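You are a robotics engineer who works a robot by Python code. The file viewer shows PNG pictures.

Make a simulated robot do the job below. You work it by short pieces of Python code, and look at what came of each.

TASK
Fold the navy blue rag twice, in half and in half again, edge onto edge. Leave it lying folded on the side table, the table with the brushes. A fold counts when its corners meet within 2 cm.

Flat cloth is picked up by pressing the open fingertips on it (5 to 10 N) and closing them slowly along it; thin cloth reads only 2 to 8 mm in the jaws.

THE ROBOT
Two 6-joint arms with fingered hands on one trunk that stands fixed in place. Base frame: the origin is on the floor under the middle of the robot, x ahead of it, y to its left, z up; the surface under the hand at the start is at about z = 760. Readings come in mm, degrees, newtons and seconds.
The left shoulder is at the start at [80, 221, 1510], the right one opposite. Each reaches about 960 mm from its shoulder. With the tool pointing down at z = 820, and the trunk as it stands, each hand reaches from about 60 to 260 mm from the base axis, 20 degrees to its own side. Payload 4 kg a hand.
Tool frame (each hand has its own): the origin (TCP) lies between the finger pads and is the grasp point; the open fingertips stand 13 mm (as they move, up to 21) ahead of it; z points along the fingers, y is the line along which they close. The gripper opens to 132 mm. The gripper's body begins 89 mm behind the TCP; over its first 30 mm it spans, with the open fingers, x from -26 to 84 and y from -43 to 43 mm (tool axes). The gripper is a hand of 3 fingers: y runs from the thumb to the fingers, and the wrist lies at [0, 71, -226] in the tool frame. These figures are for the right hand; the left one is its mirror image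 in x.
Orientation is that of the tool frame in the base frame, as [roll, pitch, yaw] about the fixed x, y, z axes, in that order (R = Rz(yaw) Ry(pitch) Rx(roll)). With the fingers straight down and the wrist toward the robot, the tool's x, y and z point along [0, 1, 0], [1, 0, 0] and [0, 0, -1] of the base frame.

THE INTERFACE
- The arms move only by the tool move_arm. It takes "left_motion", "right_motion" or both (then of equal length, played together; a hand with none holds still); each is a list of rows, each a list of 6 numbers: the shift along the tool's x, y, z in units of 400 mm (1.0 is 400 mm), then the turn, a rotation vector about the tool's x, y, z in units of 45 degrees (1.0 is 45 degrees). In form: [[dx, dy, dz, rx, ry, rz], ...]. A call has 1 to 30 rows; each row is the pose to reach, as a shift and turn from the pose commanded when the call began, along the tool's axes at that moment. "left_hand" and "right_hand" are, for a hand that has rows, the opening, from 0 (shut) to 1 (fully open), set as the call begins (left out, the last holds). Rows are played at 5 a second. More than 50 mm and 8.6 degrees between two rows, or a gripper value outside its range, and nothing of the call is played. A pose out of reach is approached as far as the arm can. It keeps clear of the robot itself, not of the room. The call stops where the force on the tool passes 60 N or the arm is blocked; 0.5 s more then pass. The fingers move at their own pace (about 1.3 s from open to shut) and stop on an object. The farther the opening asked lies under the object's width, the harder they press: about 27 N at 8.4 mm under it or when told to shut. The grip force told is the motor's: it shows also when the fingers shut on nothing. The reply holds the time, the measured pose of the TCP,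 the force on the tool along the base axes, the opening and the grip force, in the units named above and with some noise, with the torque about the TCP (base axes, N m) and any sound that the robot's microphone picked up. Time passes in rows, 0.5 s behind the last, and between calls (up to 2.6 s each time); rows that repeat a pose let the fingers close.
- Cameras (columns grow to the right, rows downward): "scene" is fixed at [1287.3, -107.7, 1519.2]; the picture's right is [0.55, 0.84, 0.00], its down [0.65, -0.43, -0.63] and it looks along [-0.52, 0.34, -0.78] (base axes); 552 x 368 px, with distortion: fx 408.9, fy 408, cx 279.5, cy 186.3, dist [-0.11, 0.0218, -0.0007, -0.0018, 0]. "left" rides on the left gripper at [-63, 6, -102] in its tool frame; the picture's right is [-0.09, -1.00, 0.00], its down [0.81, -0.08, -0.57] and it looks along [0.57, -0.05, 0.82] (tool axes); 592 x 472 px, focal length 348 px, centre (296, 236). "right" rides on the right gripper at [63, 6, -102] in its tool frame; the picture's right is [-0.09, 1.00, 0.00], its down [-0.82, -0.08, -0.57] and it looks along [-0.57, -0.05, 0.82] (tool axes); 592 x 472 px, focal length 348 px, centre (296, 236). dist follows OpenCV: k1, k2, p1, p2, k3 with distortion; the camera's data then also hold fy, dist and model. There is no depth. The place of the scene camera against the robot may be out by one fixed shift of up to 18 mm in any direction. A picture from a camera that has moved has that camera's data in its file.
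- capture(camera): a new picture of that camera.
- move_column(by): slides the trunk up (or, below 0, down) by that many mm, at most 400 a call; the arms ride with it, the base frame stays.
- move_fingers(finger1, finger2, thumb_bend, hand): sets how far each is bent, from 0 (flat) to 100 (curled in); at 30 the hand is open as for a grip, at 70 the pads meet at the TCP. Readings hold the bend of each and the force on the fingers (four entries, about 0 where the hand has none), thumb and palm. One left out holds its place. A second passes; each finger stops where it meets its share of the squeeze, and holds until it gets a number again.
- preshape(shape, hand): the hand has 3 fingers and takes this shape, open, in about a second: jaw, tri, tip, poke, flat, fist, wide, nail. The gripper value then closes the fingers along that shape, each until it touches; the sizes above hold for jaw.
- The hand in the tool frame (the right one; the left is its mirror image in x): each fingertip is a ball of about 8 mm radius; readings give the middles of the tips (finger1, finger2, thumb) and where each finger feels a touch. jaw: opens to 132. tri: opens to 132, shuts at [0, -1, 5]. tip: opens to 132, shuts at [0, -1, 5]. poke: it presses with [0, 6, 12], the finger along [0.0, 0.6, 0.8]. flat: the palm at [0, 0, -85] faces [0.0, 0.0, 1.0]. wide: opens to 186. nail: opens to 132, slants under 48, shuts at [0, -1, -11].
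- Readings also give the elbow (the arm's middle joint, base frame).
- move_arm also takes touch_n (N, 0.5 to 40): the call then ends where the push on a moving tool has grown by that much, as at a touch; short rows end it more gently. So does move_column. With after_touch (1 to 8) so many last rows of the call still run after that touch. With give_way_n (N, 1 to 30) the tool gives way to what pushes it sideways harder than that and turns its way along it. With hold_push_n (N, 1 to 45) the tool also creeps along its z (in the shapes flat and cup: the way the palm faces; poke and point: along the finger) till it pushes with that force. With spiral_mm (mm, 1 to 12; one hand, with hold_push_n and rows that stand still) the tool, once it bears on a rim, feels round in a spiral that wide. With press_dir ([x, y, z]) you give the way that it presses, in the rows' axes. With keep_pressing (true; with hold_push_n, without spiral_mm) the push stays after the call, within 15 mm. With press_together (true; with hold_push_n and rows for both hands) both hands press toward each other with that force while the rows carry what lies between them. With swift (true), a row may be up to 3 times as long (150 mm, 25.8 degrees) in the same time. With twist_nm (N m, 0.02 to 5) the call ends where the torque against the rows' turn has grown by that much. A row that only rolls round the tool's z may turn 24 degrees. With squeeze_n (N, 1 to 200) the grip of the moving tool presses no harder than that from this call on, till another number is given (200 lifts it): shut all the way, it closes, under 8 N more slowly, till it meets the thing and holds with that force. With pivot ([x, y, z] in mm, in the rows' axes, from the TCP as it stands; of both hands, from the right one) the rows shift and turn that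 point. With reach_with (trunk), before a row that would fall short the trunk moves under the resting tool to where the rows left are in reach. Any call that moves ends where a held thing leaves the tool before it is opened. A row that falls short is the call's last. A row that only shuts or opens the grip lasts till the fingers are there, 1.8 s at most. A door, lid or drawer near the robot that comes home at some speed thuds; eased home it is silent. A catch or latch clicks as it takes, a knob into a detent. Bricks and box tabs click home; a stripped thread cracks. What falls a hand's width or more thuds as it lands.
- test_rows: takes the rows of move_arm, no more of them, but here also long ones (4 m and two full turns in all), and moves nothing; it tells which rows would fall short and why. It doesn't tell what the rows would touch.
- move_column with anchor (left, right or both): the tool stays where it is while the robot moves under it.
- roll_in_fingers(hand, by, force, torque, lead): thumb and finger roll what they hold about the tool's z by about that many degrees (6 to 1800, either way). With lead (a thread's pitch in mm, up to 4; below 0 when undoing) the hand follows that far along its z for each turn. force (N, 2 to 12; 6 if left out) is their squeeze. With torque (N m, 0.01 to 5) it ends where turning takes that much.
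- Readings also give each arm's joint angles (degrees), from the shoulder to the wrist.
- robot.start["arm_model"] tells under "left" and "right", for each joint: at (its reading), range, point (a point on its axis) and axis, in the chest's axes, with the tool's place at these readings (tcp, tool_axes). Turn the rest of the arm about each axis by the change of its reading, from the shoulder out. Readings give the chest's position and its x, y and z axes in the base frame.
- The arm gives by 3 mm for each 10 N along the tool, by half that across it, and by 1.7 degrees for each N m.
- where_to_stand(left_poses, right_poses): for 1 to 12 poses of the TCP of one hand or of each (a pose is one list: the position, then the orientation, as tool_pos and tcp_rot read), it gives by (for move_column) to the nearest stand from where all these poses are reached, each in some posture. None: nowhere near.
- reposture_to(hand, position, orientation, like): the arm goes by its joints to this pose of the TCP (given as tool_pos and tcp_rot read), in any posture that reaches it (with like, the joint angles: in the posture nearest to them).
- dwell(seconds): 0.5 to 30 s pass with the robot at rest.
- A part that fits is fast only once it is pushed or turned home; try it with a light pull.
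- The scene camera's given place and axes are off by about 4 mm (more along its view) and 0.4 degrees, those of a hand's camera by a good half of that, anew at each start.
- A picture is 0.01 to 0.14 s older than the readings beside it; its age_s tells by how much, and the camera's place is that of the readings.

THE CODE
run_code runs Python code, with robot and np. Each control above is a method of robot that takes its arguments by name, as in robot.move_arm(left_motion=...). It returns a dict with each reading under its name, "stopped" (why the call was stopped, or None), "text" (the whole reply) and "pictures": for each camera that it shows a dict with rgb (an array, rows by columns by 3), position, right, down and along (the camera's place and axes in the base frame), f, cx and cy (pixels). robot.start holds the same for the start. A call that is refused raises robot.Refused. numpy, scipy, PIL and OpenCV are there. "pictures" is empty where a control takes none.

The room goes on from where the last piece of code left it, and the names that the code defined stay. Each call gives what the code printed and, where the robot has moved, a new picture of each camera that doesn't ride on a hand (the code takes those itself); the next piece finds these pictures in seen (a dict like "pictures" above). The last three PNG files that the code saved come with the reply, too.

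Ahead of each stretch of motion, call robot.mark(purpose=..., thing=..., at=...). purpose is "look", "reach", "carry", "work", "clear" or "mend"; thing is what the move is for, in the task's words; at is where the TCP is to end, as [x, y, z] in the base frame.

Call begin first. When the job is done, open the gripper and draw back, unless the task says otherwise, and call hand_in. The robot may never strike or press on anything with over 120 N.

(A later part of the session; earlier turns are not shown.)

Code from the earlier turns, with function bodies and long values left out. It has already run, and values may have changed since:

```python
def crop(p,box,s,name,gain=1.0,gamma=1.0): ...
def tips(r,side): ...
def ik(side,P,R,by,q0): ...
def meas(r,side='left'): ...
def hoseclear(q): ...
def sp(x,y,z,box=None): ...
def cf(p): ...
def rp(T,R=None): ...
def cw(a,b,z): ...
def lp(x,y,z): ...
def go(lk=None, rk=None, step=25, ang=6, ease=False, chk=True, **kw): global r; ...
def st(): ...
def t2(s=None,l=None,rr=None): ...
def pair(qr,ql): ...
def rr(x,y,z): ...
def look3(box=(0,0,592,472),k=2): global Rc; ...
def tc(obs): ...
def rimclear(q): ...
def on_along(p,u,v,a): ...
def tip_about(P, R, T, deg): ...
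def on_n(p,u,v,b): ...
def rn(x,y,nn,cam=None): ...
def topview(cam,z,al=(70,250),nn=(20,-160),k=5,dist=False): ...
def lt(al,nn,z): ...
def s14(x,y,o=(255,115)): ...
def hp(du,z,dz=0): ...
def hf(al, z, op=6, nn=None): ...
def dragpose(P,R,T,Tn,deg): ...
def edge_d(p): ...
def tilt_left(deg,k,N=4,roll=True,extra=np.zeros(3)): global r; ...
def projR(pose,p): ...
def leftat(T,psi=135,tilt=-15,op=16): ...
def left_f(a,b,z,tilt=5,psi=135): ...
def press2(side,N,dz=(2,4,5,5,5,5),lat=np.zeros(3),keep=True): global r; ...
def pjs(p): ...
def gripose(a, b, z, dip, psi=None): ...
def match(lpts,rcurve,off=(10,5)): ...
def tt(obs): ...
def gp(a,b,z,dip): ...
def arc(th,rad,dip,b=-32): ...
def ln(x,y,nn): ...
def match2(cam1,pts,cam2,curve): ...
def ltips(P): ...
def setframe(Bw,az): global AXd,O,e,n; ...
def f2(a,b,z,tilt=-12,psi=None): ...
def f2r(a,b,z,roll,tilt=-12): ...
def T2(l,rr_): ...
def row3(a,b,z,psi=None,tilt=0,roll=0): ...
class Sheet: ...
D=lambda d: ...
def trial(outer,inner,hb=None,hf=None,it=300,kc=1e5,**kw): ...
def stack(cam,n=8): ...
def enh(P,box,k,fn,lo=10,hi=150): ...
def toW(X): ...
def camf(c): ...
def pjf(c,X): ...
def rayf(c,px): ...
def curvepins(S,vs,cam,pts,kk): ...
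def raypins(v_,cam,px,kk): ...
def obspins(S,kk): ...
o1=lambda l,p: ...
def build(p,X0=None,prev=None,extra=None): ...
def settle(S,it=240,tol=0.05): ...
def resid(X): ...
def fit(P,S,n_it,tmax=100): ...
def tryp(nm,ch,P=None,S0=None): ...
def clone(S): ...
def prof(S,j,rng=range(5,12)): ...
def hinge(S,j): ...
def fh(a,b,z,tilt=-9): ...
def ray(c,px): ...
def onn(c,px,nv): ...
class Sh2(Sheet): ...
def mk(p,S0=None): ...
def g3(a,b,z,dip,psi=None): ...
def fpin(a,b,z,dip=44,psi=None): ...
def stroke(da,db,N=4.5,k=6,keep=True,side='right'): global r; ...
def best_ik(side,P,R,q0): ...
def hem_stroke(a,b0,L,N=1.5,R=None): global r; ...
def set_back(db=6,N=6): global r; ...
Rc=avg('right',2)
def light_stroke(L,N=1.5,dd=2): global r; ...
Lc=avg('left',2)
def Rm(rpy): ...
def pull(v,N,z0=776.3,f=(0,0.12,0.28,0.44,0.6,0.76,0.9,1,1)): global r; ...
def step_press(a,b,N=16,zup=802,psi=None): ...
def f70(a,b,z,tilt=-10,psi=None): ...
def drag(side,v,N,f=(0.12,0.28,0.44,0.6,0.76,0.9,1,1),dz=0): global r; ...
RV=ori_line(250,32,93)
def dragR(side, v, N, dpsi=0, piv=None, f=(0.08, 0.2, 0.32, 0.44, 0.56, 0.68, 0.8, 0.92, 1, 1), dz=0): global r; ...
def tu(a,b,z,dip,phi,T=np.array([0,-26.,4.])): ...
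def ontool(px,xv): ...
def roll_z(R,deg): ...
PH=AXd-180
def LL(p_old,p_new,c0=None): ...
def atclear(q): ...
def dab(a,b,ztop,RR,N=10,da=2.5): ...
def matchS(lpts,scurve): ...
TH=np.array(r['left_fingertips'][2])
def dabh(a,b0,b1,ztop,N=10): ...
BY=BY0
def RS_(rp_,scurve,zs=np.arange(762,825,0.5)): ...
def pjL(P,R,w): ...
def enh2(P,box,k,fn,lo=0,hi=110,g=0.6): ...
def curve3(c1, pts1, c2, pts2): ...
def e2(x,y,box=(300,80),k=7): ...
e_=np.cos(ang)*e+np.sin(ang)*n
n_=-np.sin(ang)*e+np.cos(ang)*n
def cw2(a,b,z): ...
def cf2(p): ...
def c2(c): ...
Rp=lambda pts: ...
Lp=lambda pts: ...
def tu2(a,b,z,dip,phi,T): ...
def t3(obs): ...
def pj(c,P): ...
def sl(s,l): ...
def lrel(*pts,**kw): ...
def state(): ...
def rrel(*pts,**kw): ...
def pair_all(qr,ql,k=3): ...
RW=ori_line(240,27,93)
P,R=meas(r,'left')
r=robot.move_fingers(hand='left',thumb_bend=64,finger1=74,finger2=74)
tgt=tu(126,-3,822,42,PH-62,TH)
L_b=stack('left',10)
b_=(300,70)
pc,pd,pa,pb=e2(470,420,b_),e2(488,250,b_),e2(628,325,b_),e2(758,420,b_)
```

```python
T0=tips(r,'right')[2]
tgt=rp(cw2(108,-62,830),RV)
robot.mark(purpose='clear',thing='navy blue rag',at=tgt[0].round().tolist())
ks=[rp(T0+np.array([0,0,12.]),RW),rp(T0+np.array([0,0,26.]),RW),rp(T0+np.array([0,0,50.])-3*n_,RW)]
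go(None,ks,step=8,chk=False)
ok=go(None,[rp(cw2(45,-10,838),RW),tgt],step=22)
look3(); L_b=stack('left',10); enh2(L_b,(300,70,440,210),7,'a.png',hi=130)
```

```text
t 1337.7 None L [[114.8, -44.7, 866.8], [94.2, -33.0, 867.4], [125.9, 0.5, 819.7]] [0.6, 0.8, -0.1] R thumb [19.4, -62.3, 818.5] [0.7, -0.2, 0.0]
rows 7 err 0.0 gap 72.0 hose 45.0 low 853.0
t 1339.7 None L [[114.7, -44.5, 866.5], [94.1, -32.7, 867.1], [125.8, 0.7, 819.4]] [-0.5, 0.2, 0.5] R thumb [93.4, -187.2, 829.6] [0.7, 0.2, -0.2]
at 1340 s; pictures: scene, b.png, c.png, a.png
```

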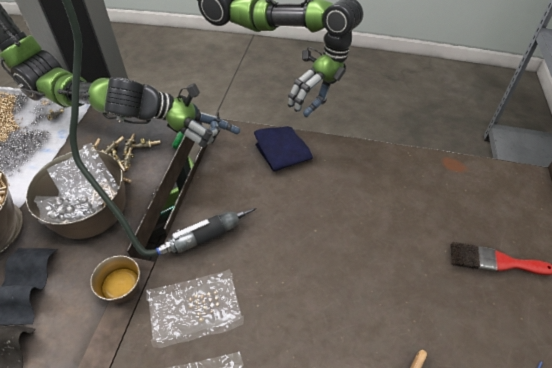

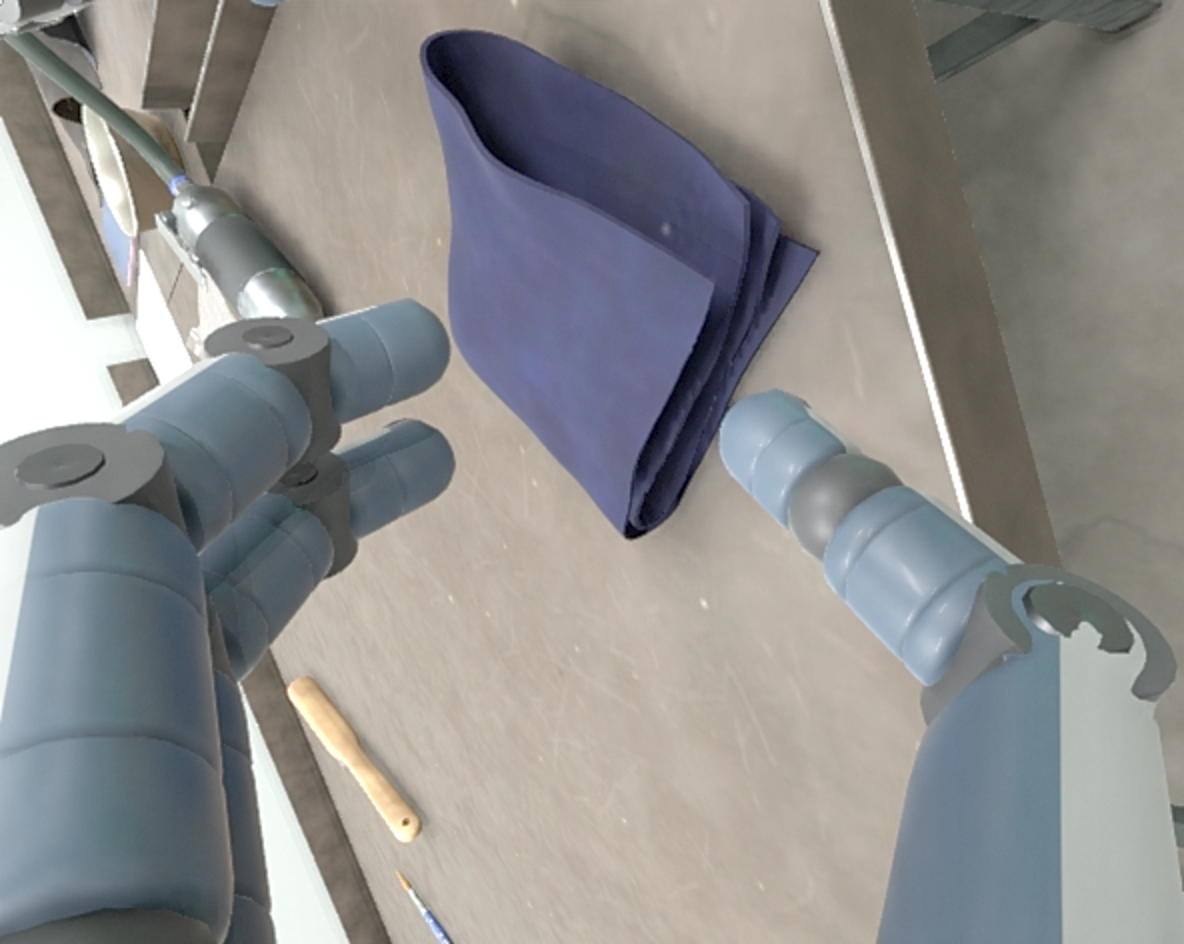

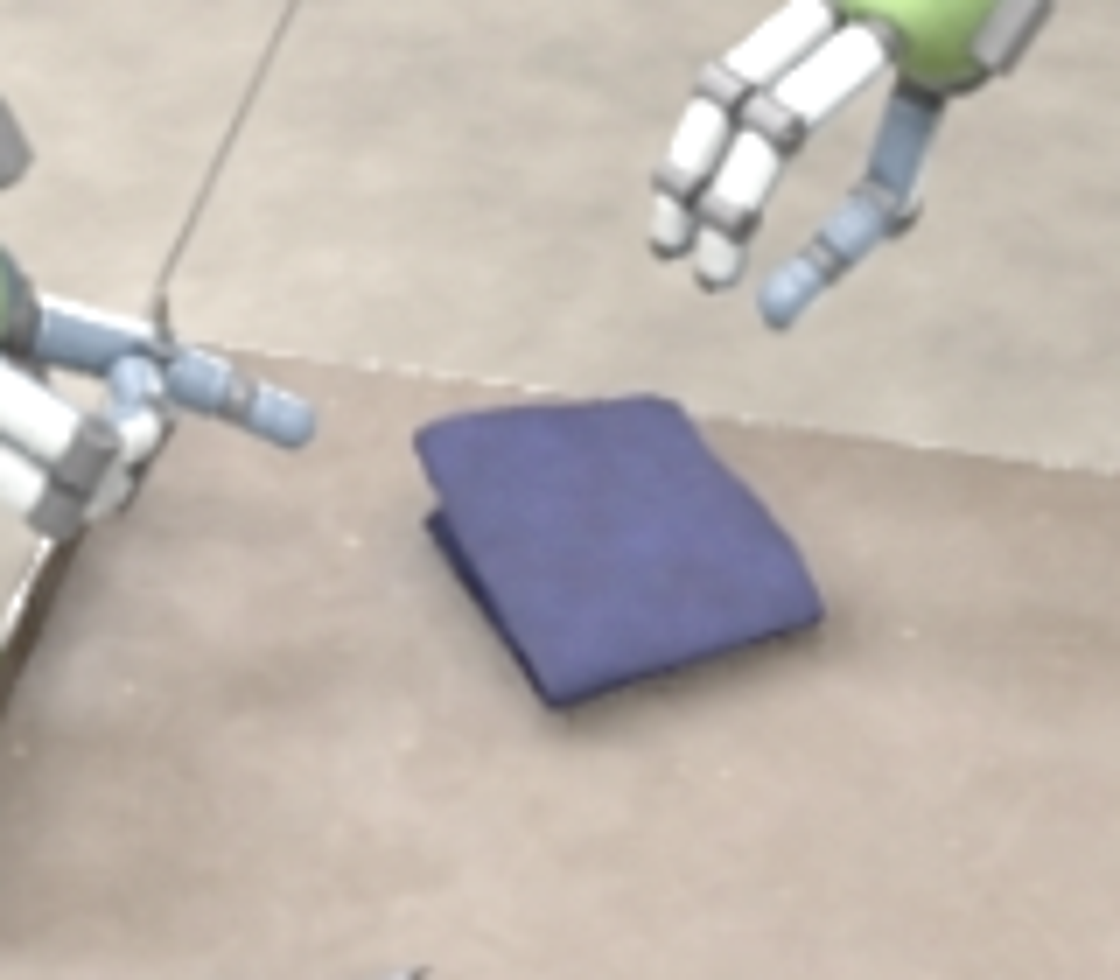

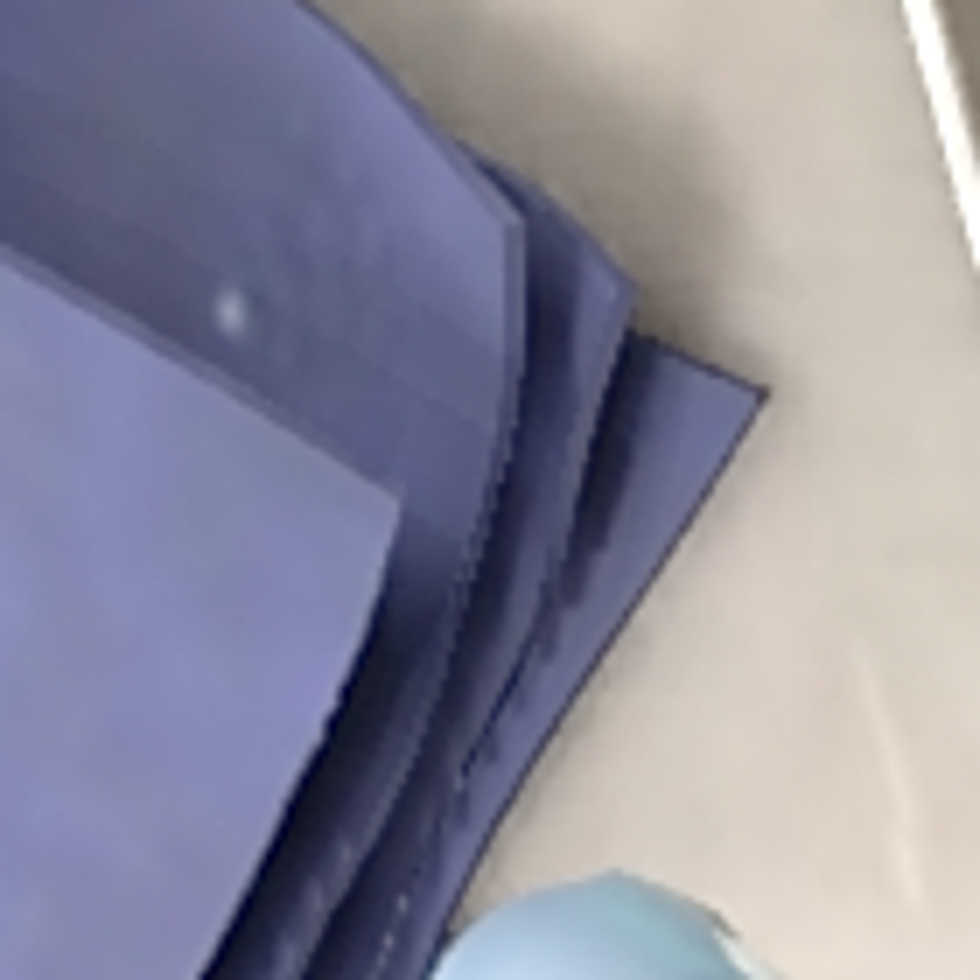

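```python
pc,pd,pa,pb=e2(402,497,b_),e2(517,222,b_),e2(635,290,b_),e2(768,392,b_)
print('C',sl((678,402),pc),[c2(lp(*pc,z)).tolist() for z in (783,786,789)])
print('D',[c2(lp(*pd,z)).tolist() for z in (776,778,780)])
print('A',[c2(lp(*pa,z)).tolist() for z in (769,772)])
print('B',[c2(lp(*pb,z)).tolist() for z in (762,764)],edge_d(cw(*lp(*pb,763))))
print('NR',sl((414,435),(430,38)),'NL',c2(cf(sp(422,522,768))))
crop(Rc,(0,0,592,472),2,'a.png',1.25,0.62)
```

```text
C ([99.4, 86.0, 790.2], 0.2) [[95.2, 81.7, 783.0], [97.0, 83.4, 786.0], [98.9, 85.1, 789.0]]
D [[112.3, 76.5, 776.0], [113.2, 77.7, 778.0], [114.2, 78.9, 780.0]]
A [[110.4, 83.3, 769.0], [111.7, 84.8, 772.0]]
B [[107.2, 92.6, 762.0], [108.1, 93.4, 764.0]] 19.871189077610442
NR ([109.4, -15.6, 805.9], 0.4) NL [102.5 -16.7 768. ]
at 1340 s; pictures: a.png
```

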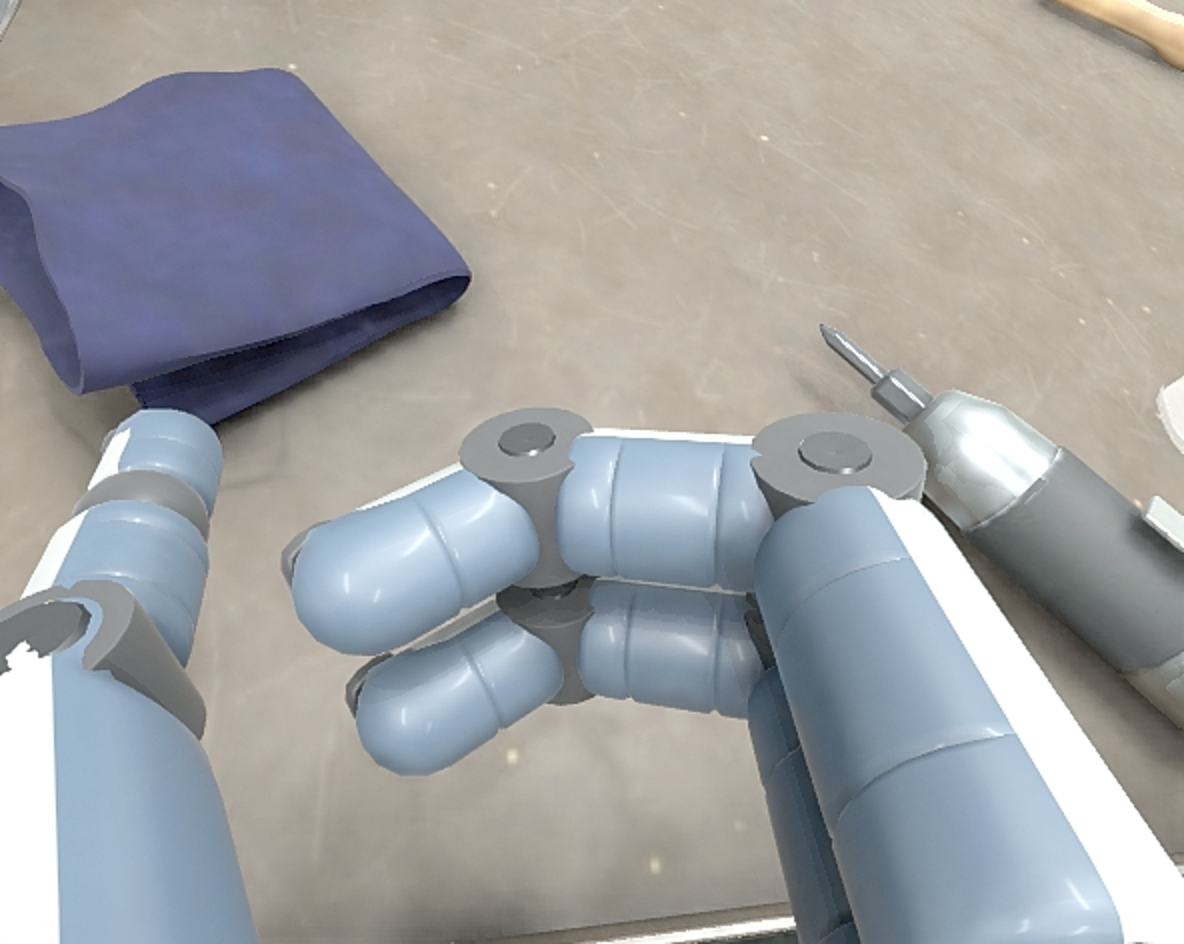

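```python
print('NR',t3([(Lc,(430,38)),(Rc,(80+9,392+3))]),c2(t2(s=(414,435),rr=(80+9,392+3))[0]))
Cl=[(424,48),(430,70),(455,100),(475,140),(510,170),(560,195),(620,228),(712,282)]
Cr=[(79+9,375+3),(72+9,330+3),(55+9,290+3),(38+9,245+3),(28+9,205+3),(0+9,182+3)]
for d,p in curve3(Rc,Cr,Lc,Cl): print('C',round(d,1),c2(p))
Dl=[(432,36),(470,31),(510,40),(560,65),(620,97),(680,135),(747,203)]
Dr=[(70+9,385+3),(50+9,358+3),(30+9,320+3),(0+9,283+3)]
for d,p in curve3(Rc,Dr,Lc,Dl): print('D',round(d,1),c2(p))
for (x,y),z in zip([(130,381),(190,365),(250,345),(330,318),(400,290)],(800,796,792,787,783)): print(c2(rr(x+9,y+3,z)))
print('base',[c2(rr(x+9,y+3,767)).tolist() for x,y in [(218,422),(300,382),(400,335)]])
LH=32
qr0=np.array(r['right_joint angles']); ql0=np.array(r['left_joint angles'])
for a in (100,70,45):
    q,er=ik('right',*rp(cw2(a,-14,775),RV),BY,qr0); print(a,round(er,1),rimclear(q),hoseclear(q)[0],atclear(q),pair(q,ql0)[0])
```

```text
NR ([112.5, -18.2, 804.3], [3.6, 3.6]) [116.2 -13.2 797.6]
C 7.3 [110.9 -16.2 807.1]
C 0.8 [110.2  -9.4 811.6]
C 0.0 [108.8  -1.  815.1]
C 0.1 [106.3  12.5 815.2]
C 0.1 [103.3  23.1 816.7]
C 0.0 [105.6  28.2 820.1]
D 2.2 [115.6  -4.3 789.1]
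D 0.4 [116.8   1.3 793.5]
D 0.0 [115.8  25.8 781. ]
D 0.0 [116.6  42.3 779.6]
[106.1 -18.7 800. ]
[ 92.6 -18.2 796. ]
[ 76.9 -16.8 792. ]
[ 52.7 -15.4 787. ]
[ 27.4 -13.4 783. ]
base [[91.3, -17.6, 767.0], [65.5, -17.3, 767.0], [30.0, -17.4, 767.0]]
100 0.0 30 96 120 105
70 0.0 42 80 92 107
45 0.0 53 66 68 113
at 1340 s; pictures: none, as the robot has not moved
```

```python
robot.mark(purpose='work',thing='navy blue rag',at=rp(cw2(102,-16,776),RV)[0].round().tolist())
go(None,[rp(cw2(100,-30,832),RV),rp(cw2(98,-12,824),RV)],step=14,chk=False); print(cf2(tips(r,'right')[2]))
rrel((98.5,-12,813),(100.5,-14,800),(102,-16,786),step=6)
look3()
```

```text
t 1341.1 None L [[114.7, -44.7, 866.6], [94.1, -33.0, 867.2], [125.8, 0.5, 819.5]] [0.0, 1.3, 0.1] R thumb [92.6, -138.3, 824.8] [-0.6, -0.9, -0.6]
[ 98.5 -13.1 824.8]
t 1343.0 None L [[114.7, -44.6, 866.6], [94.1, -32.9, 867.2], [125.9, 0.6, 819.5]] [-0.3, 0.1, -0.3] R thumb [95.0, -140.7, 787.7] [-0.1, 0.4, 0.9]
R2 [101.4, -15.0, 787.7]
at 1343 s; pictures: scene, b.png, c.png, a.png
```

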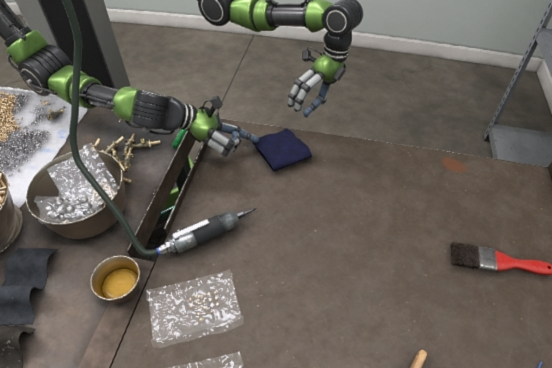

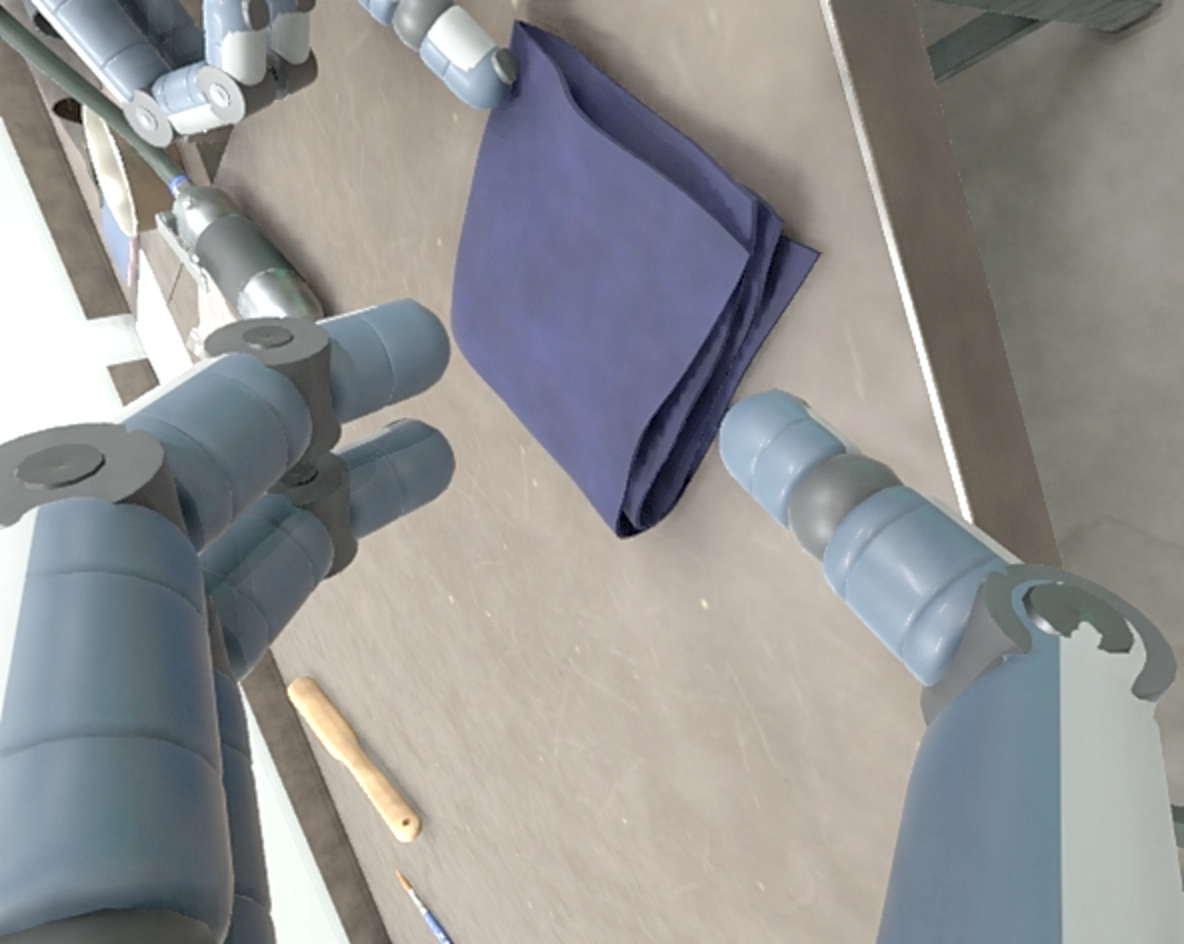

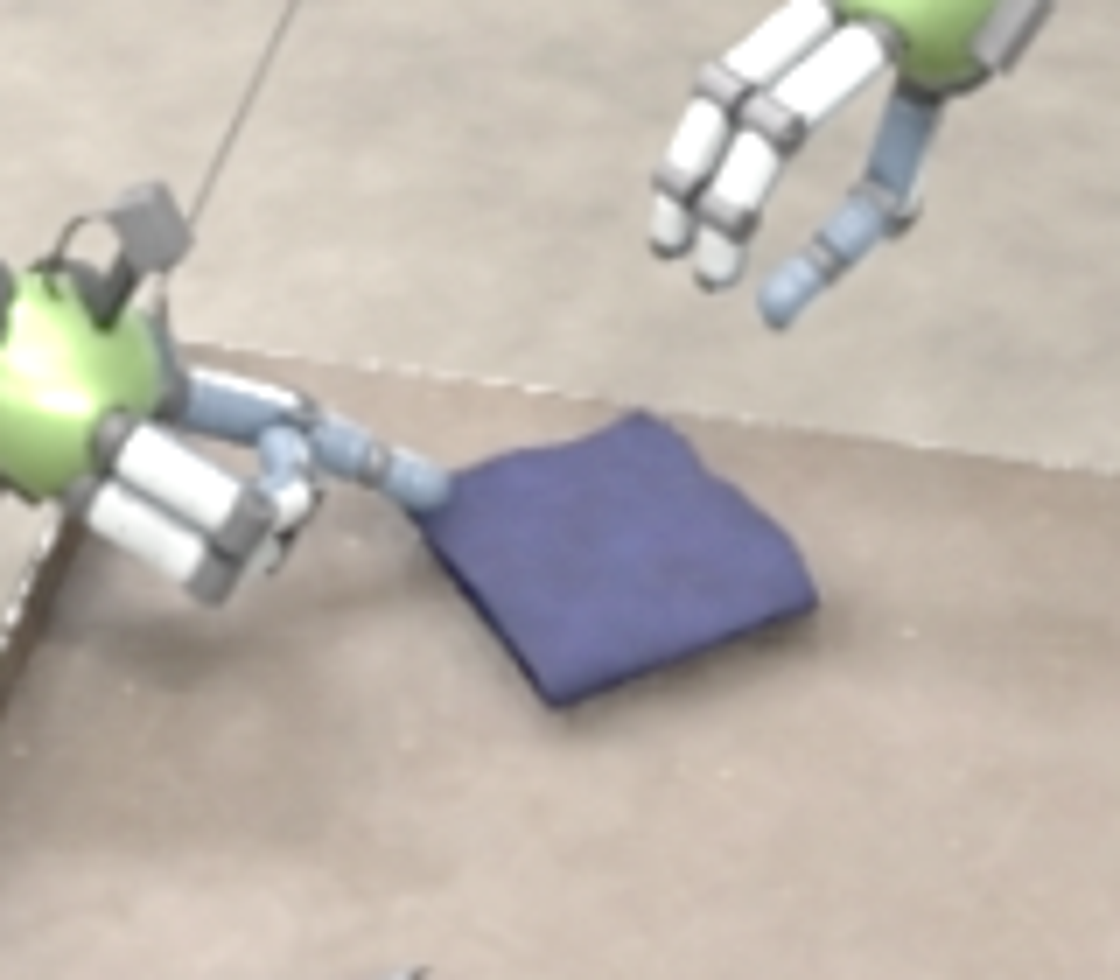

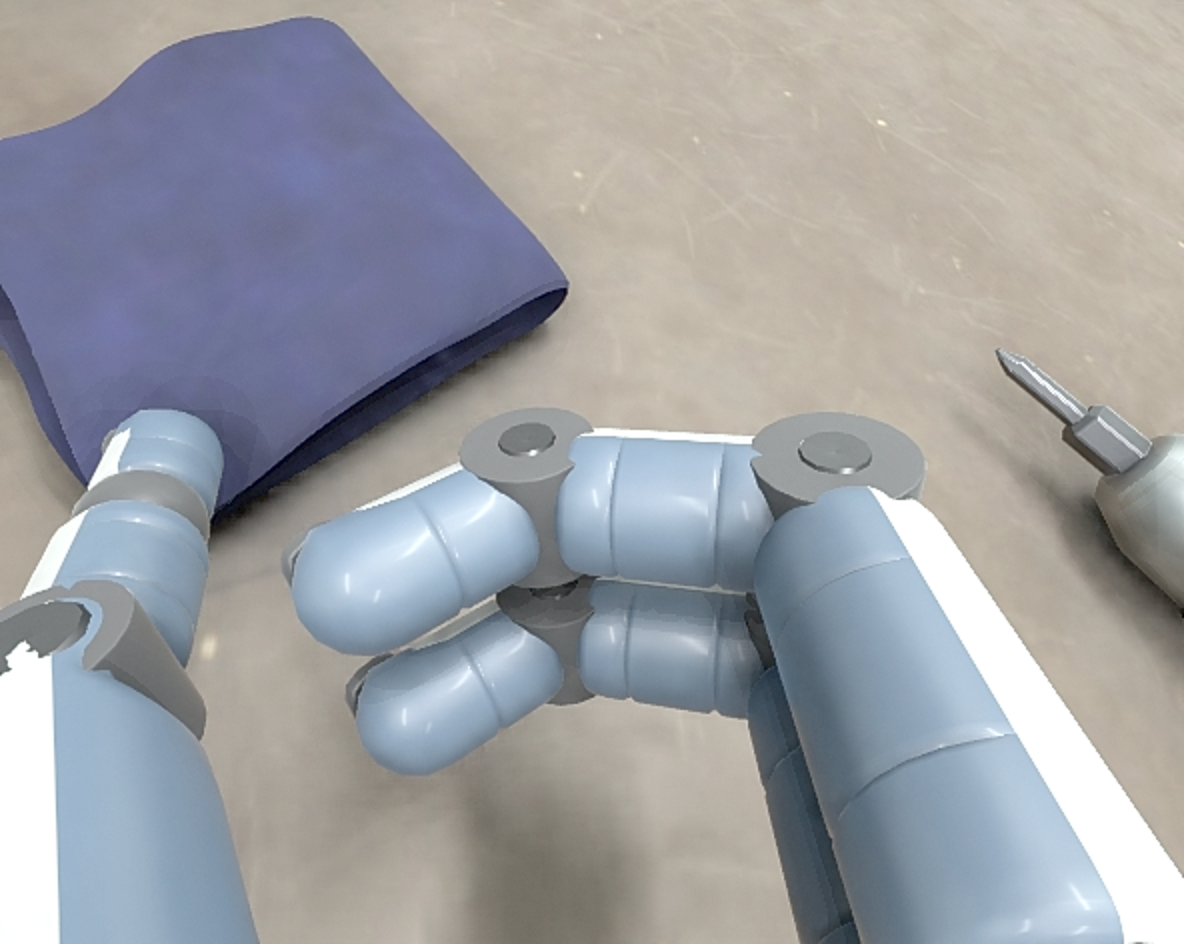

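```python
print([c2(rr(x+9,y+3,z)).tolist() for x,y,z in [(228,505,776),(280,463,779)]], c2(lp(517,20,778)))
rrel((102,-14.5,780),step=4)
press2('right',12,dz=(2,4,6,7,7,7,7)); print(cf2(tips(r,'right')[2]))
look3()
```

```text
[[98.7, -23.5, 776.0], [86.8, -22.1, 779.0]] [115. -17. 778.]
t 1343.9 None L [[114.7, -44.6, 866.7], [94.1, -32.9, 867.3], [125.9, 0.6, 819.6]] [-0.3, 0.1, 0.2] R thumb [95.4, -140.6, 779.0] [0.2, 0.6, 1.4]
R2 [101.7, -14.7, 779.0]
t 1345.5 None L [[115.2, -45.0, 867.0], [94.6, -33.2, 867.6], [126.4, 0.2, 819.9]] [0.6, 0.6, -0.4] R thumb [95.7, -141.1, 774.5] [-1.7, -0.4, 11.9]
[102.1 -15.2 774.5]
at 1346 s; pictures: scene, b.png, c.png, a.png
```

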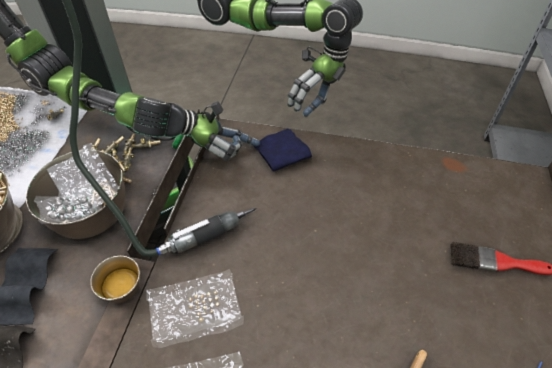

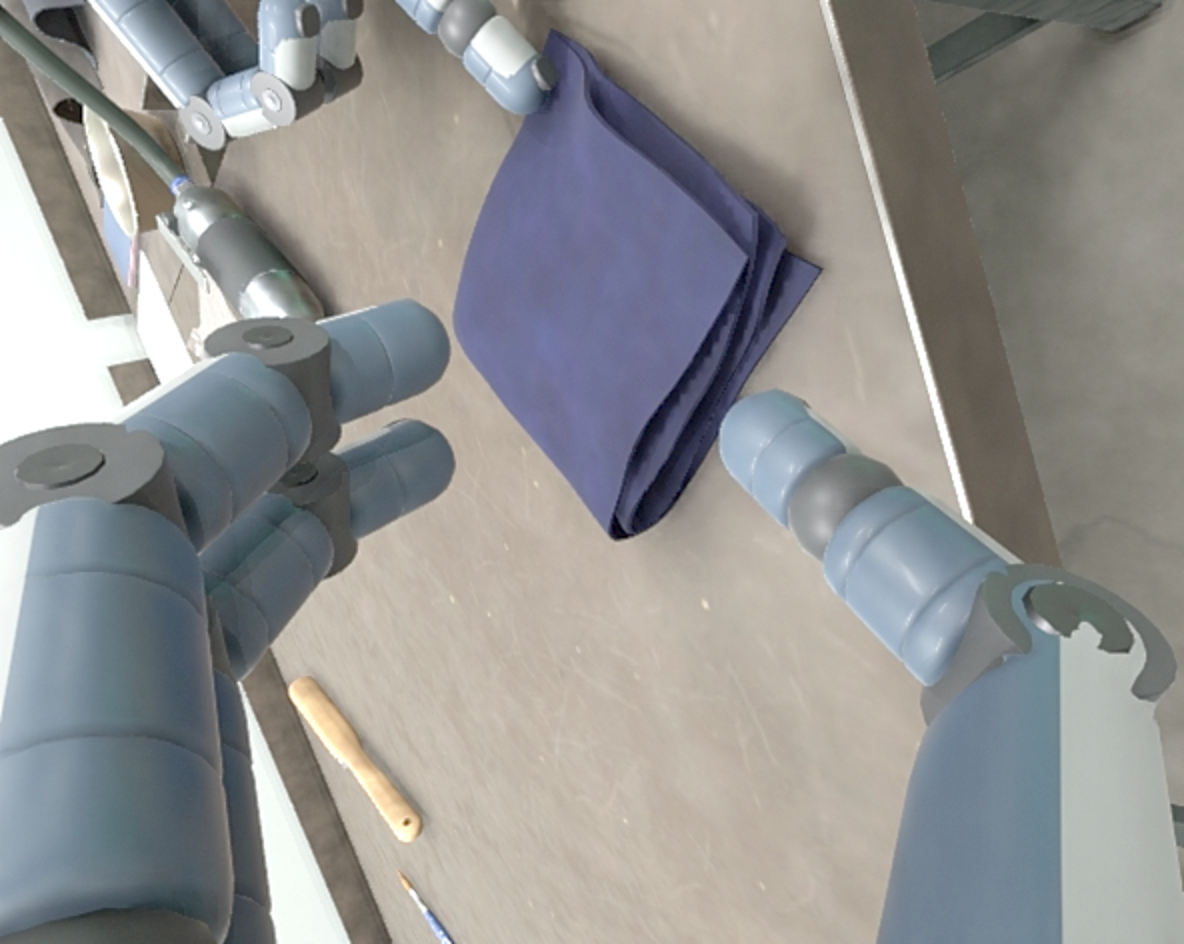

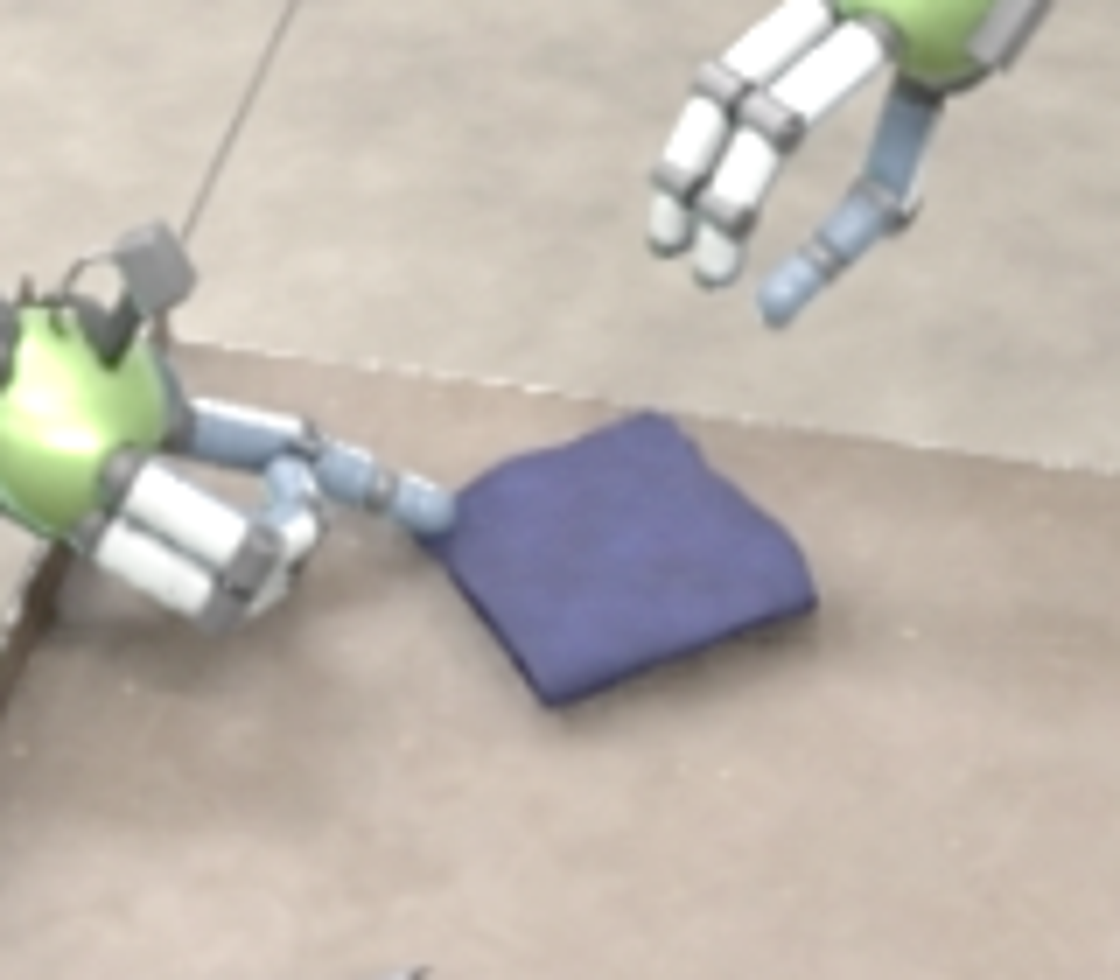

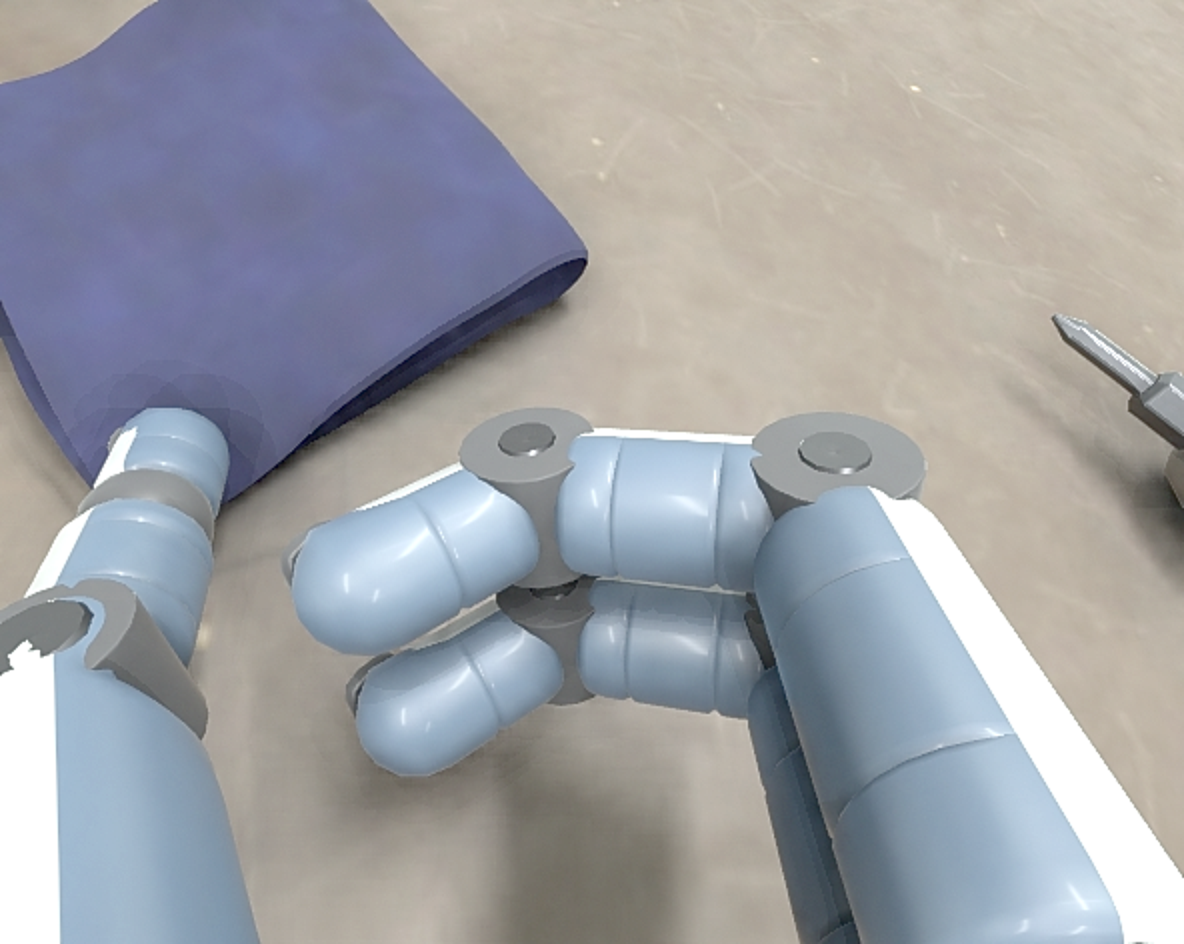

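```python
print([c2(rr(x+9,y+3,z)).tolist() for x,y,z in [(230,500,766),(300,445,770)]])
T0=tips(r,'right')[2]
robot.mark(purpose='work',thing='navy blue rag',at=rp(cw2(70,-15,776),RV)[0].round().tolist())
go(None,[rp(T0+np.array([0,0,14.]),RV),rp(T0+np.array([0,0,32.])+n_*1,RV),rp(T0+np.array([0,0,52.])+n_*1,RV),rp(cw2(72,-16,828),RV)],step=10,chk=False); print(cf2(tips(r,'right')[2]))
look3(); L_b=stack('left',10); enh2(L_b,(300,70,440,210),7,'a.png',hi=130)
```

```text
[[97.5, -22.5, 766.0], [81.7, -21.2, 770.0]]
t 1347.9 None L [[114.7, -44.6, 866.8], [94.1, -32.9, 867.4], [125.9, 0.6, 819.7]] [-0.4, -1.3, 0.2] R thumb [66.4, -136.5, 821.2] [-0.9, -0.1, -0.1]
[ 72.5 -16.8 821.2]
at 1348 s; pictures: scene, b.png, c.png, a.png
```

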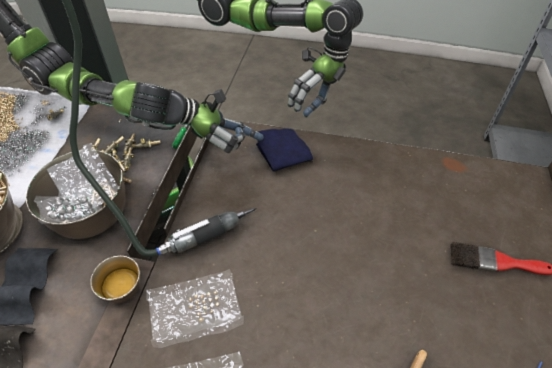

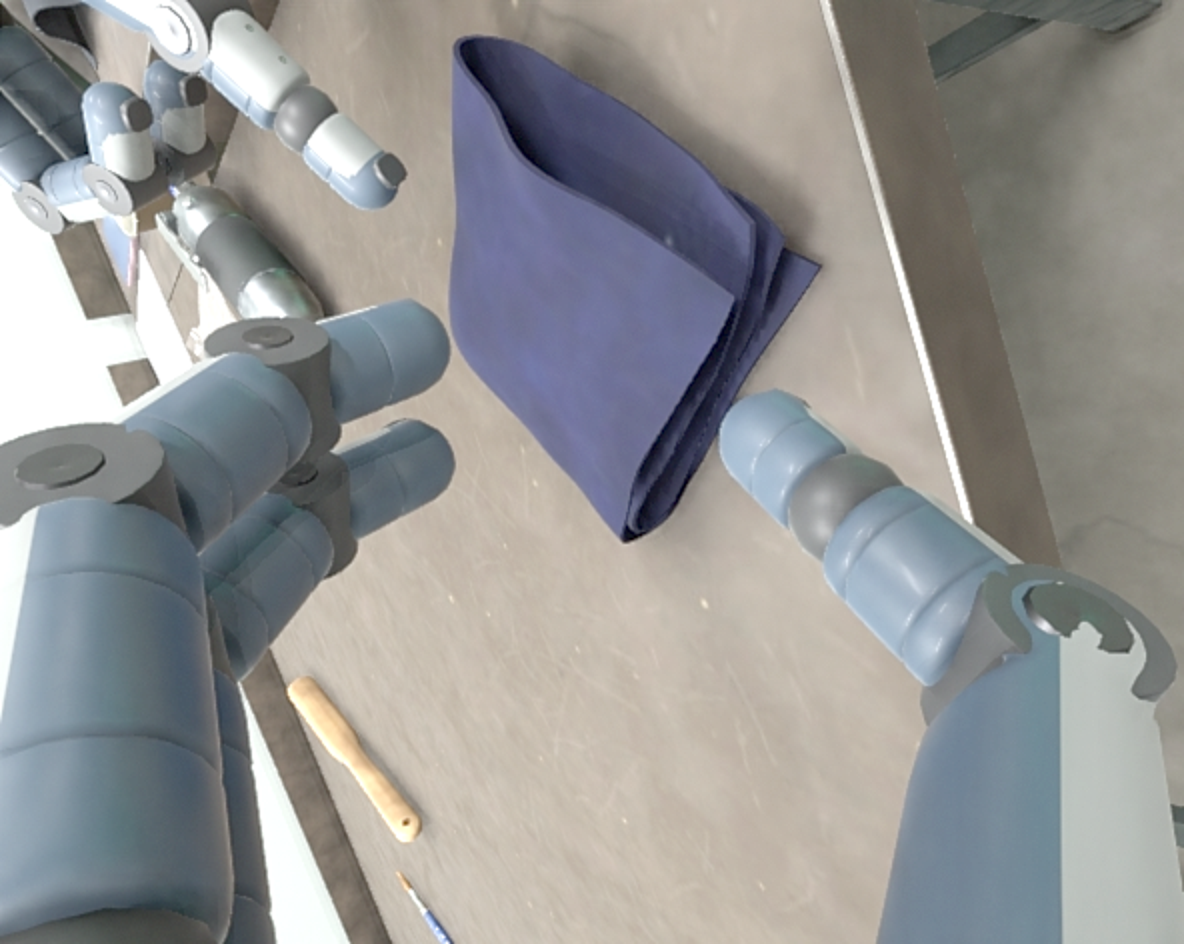

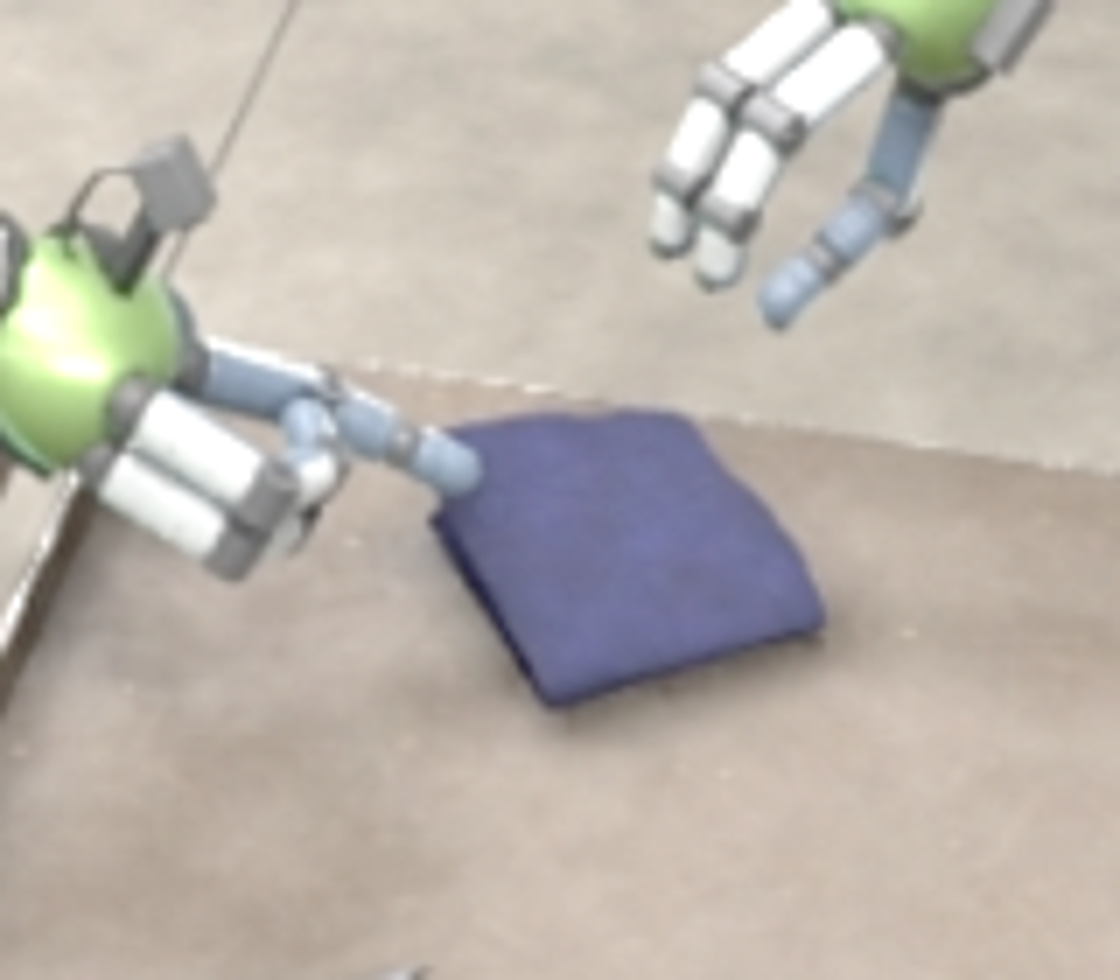

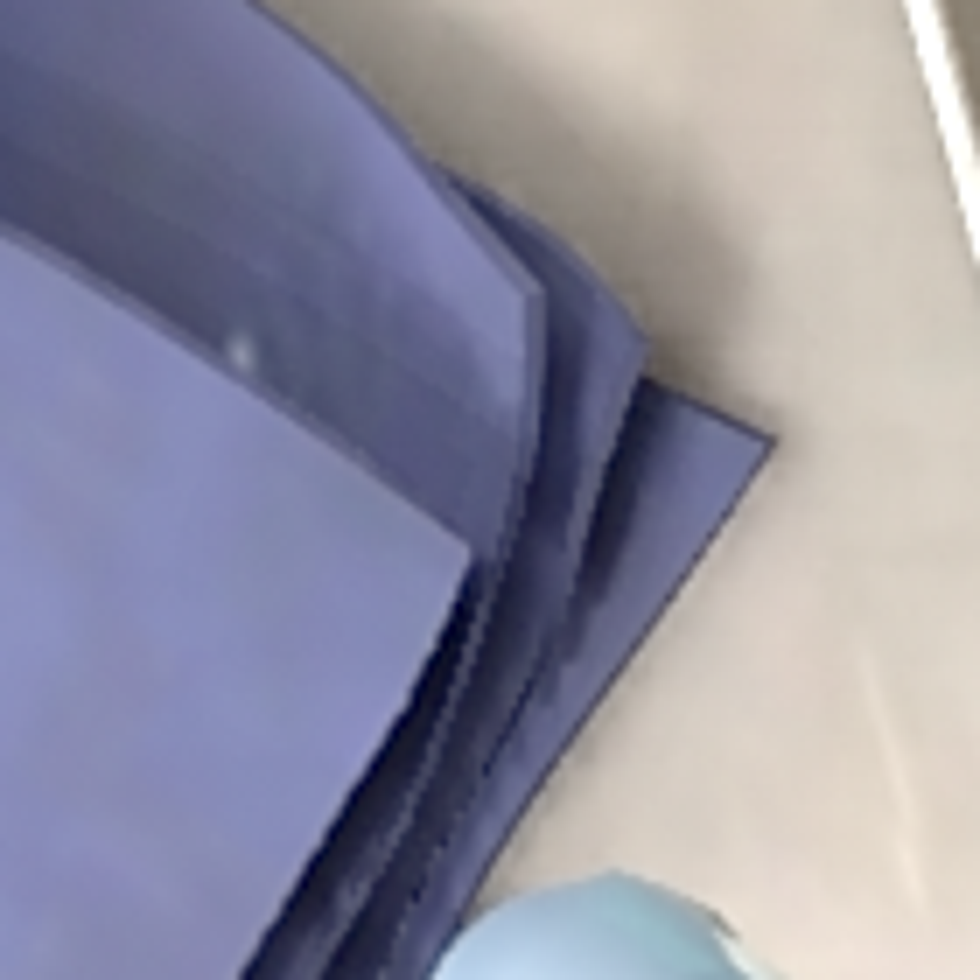

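```python
def report(pc,pd,pa,pb,sc,sd=None,zd=778,za=772):
    C=np.array(sl(sc,pc)[0]); D=np.array(sl(sd,pd)[0]) if sd else c2(lp(*pd,zd)); A=c2(lp(*pa,za)); B=c2(lp(*pb,763.5))
    P=dict(A=A,B=B,C=C,D=D); print({k:np.round(v,1).tolist() for k,v in P.items()},'res',sl(sc,pc)[1],'edge',round(edge_d(cw2(*B)),1))
    print({a+b:(round(float(np.linalg.norm((P[a]-P[b])[:2])),1),round(float(np.linalg.norm(P[a]-P[b])),1)) for a,b in ('AB','CD','AD','BC','AC','BD')})
    return P
pc,pd,pa,pb=e2(472,548,b_),e2(537,292,b_),e2(648,345,b_),e2(775,438,b_)
P=report(pc,pd,pa,pb,(692,420))
SS=stack('scene',16); enh2(SS,(250,112,330,177),14,'b.png',hi=140,g=0.8)
crop(Rc,(0,0,592,472),2,'a.png',1.25,0.62)
```

```text
{'A': [109.2, 86.6, 772.0], 'B': [105.6, 94.4, 763.5], 'C': [95.4, 88.9, 783.6], 'D': [110.3, 80.4, 778.0]} res 1.3 edge 20.6
{'AB': (8.6, 12.1), 'CD': (17.2, 18.0), 'AD': (6.3, 8.7), 'BC': (11.6, 23.2), 'AC': (14.0, 18.2), 'BD': (14.8, 20.7)}
at 1348 s; pictures: b.png, a.png
```

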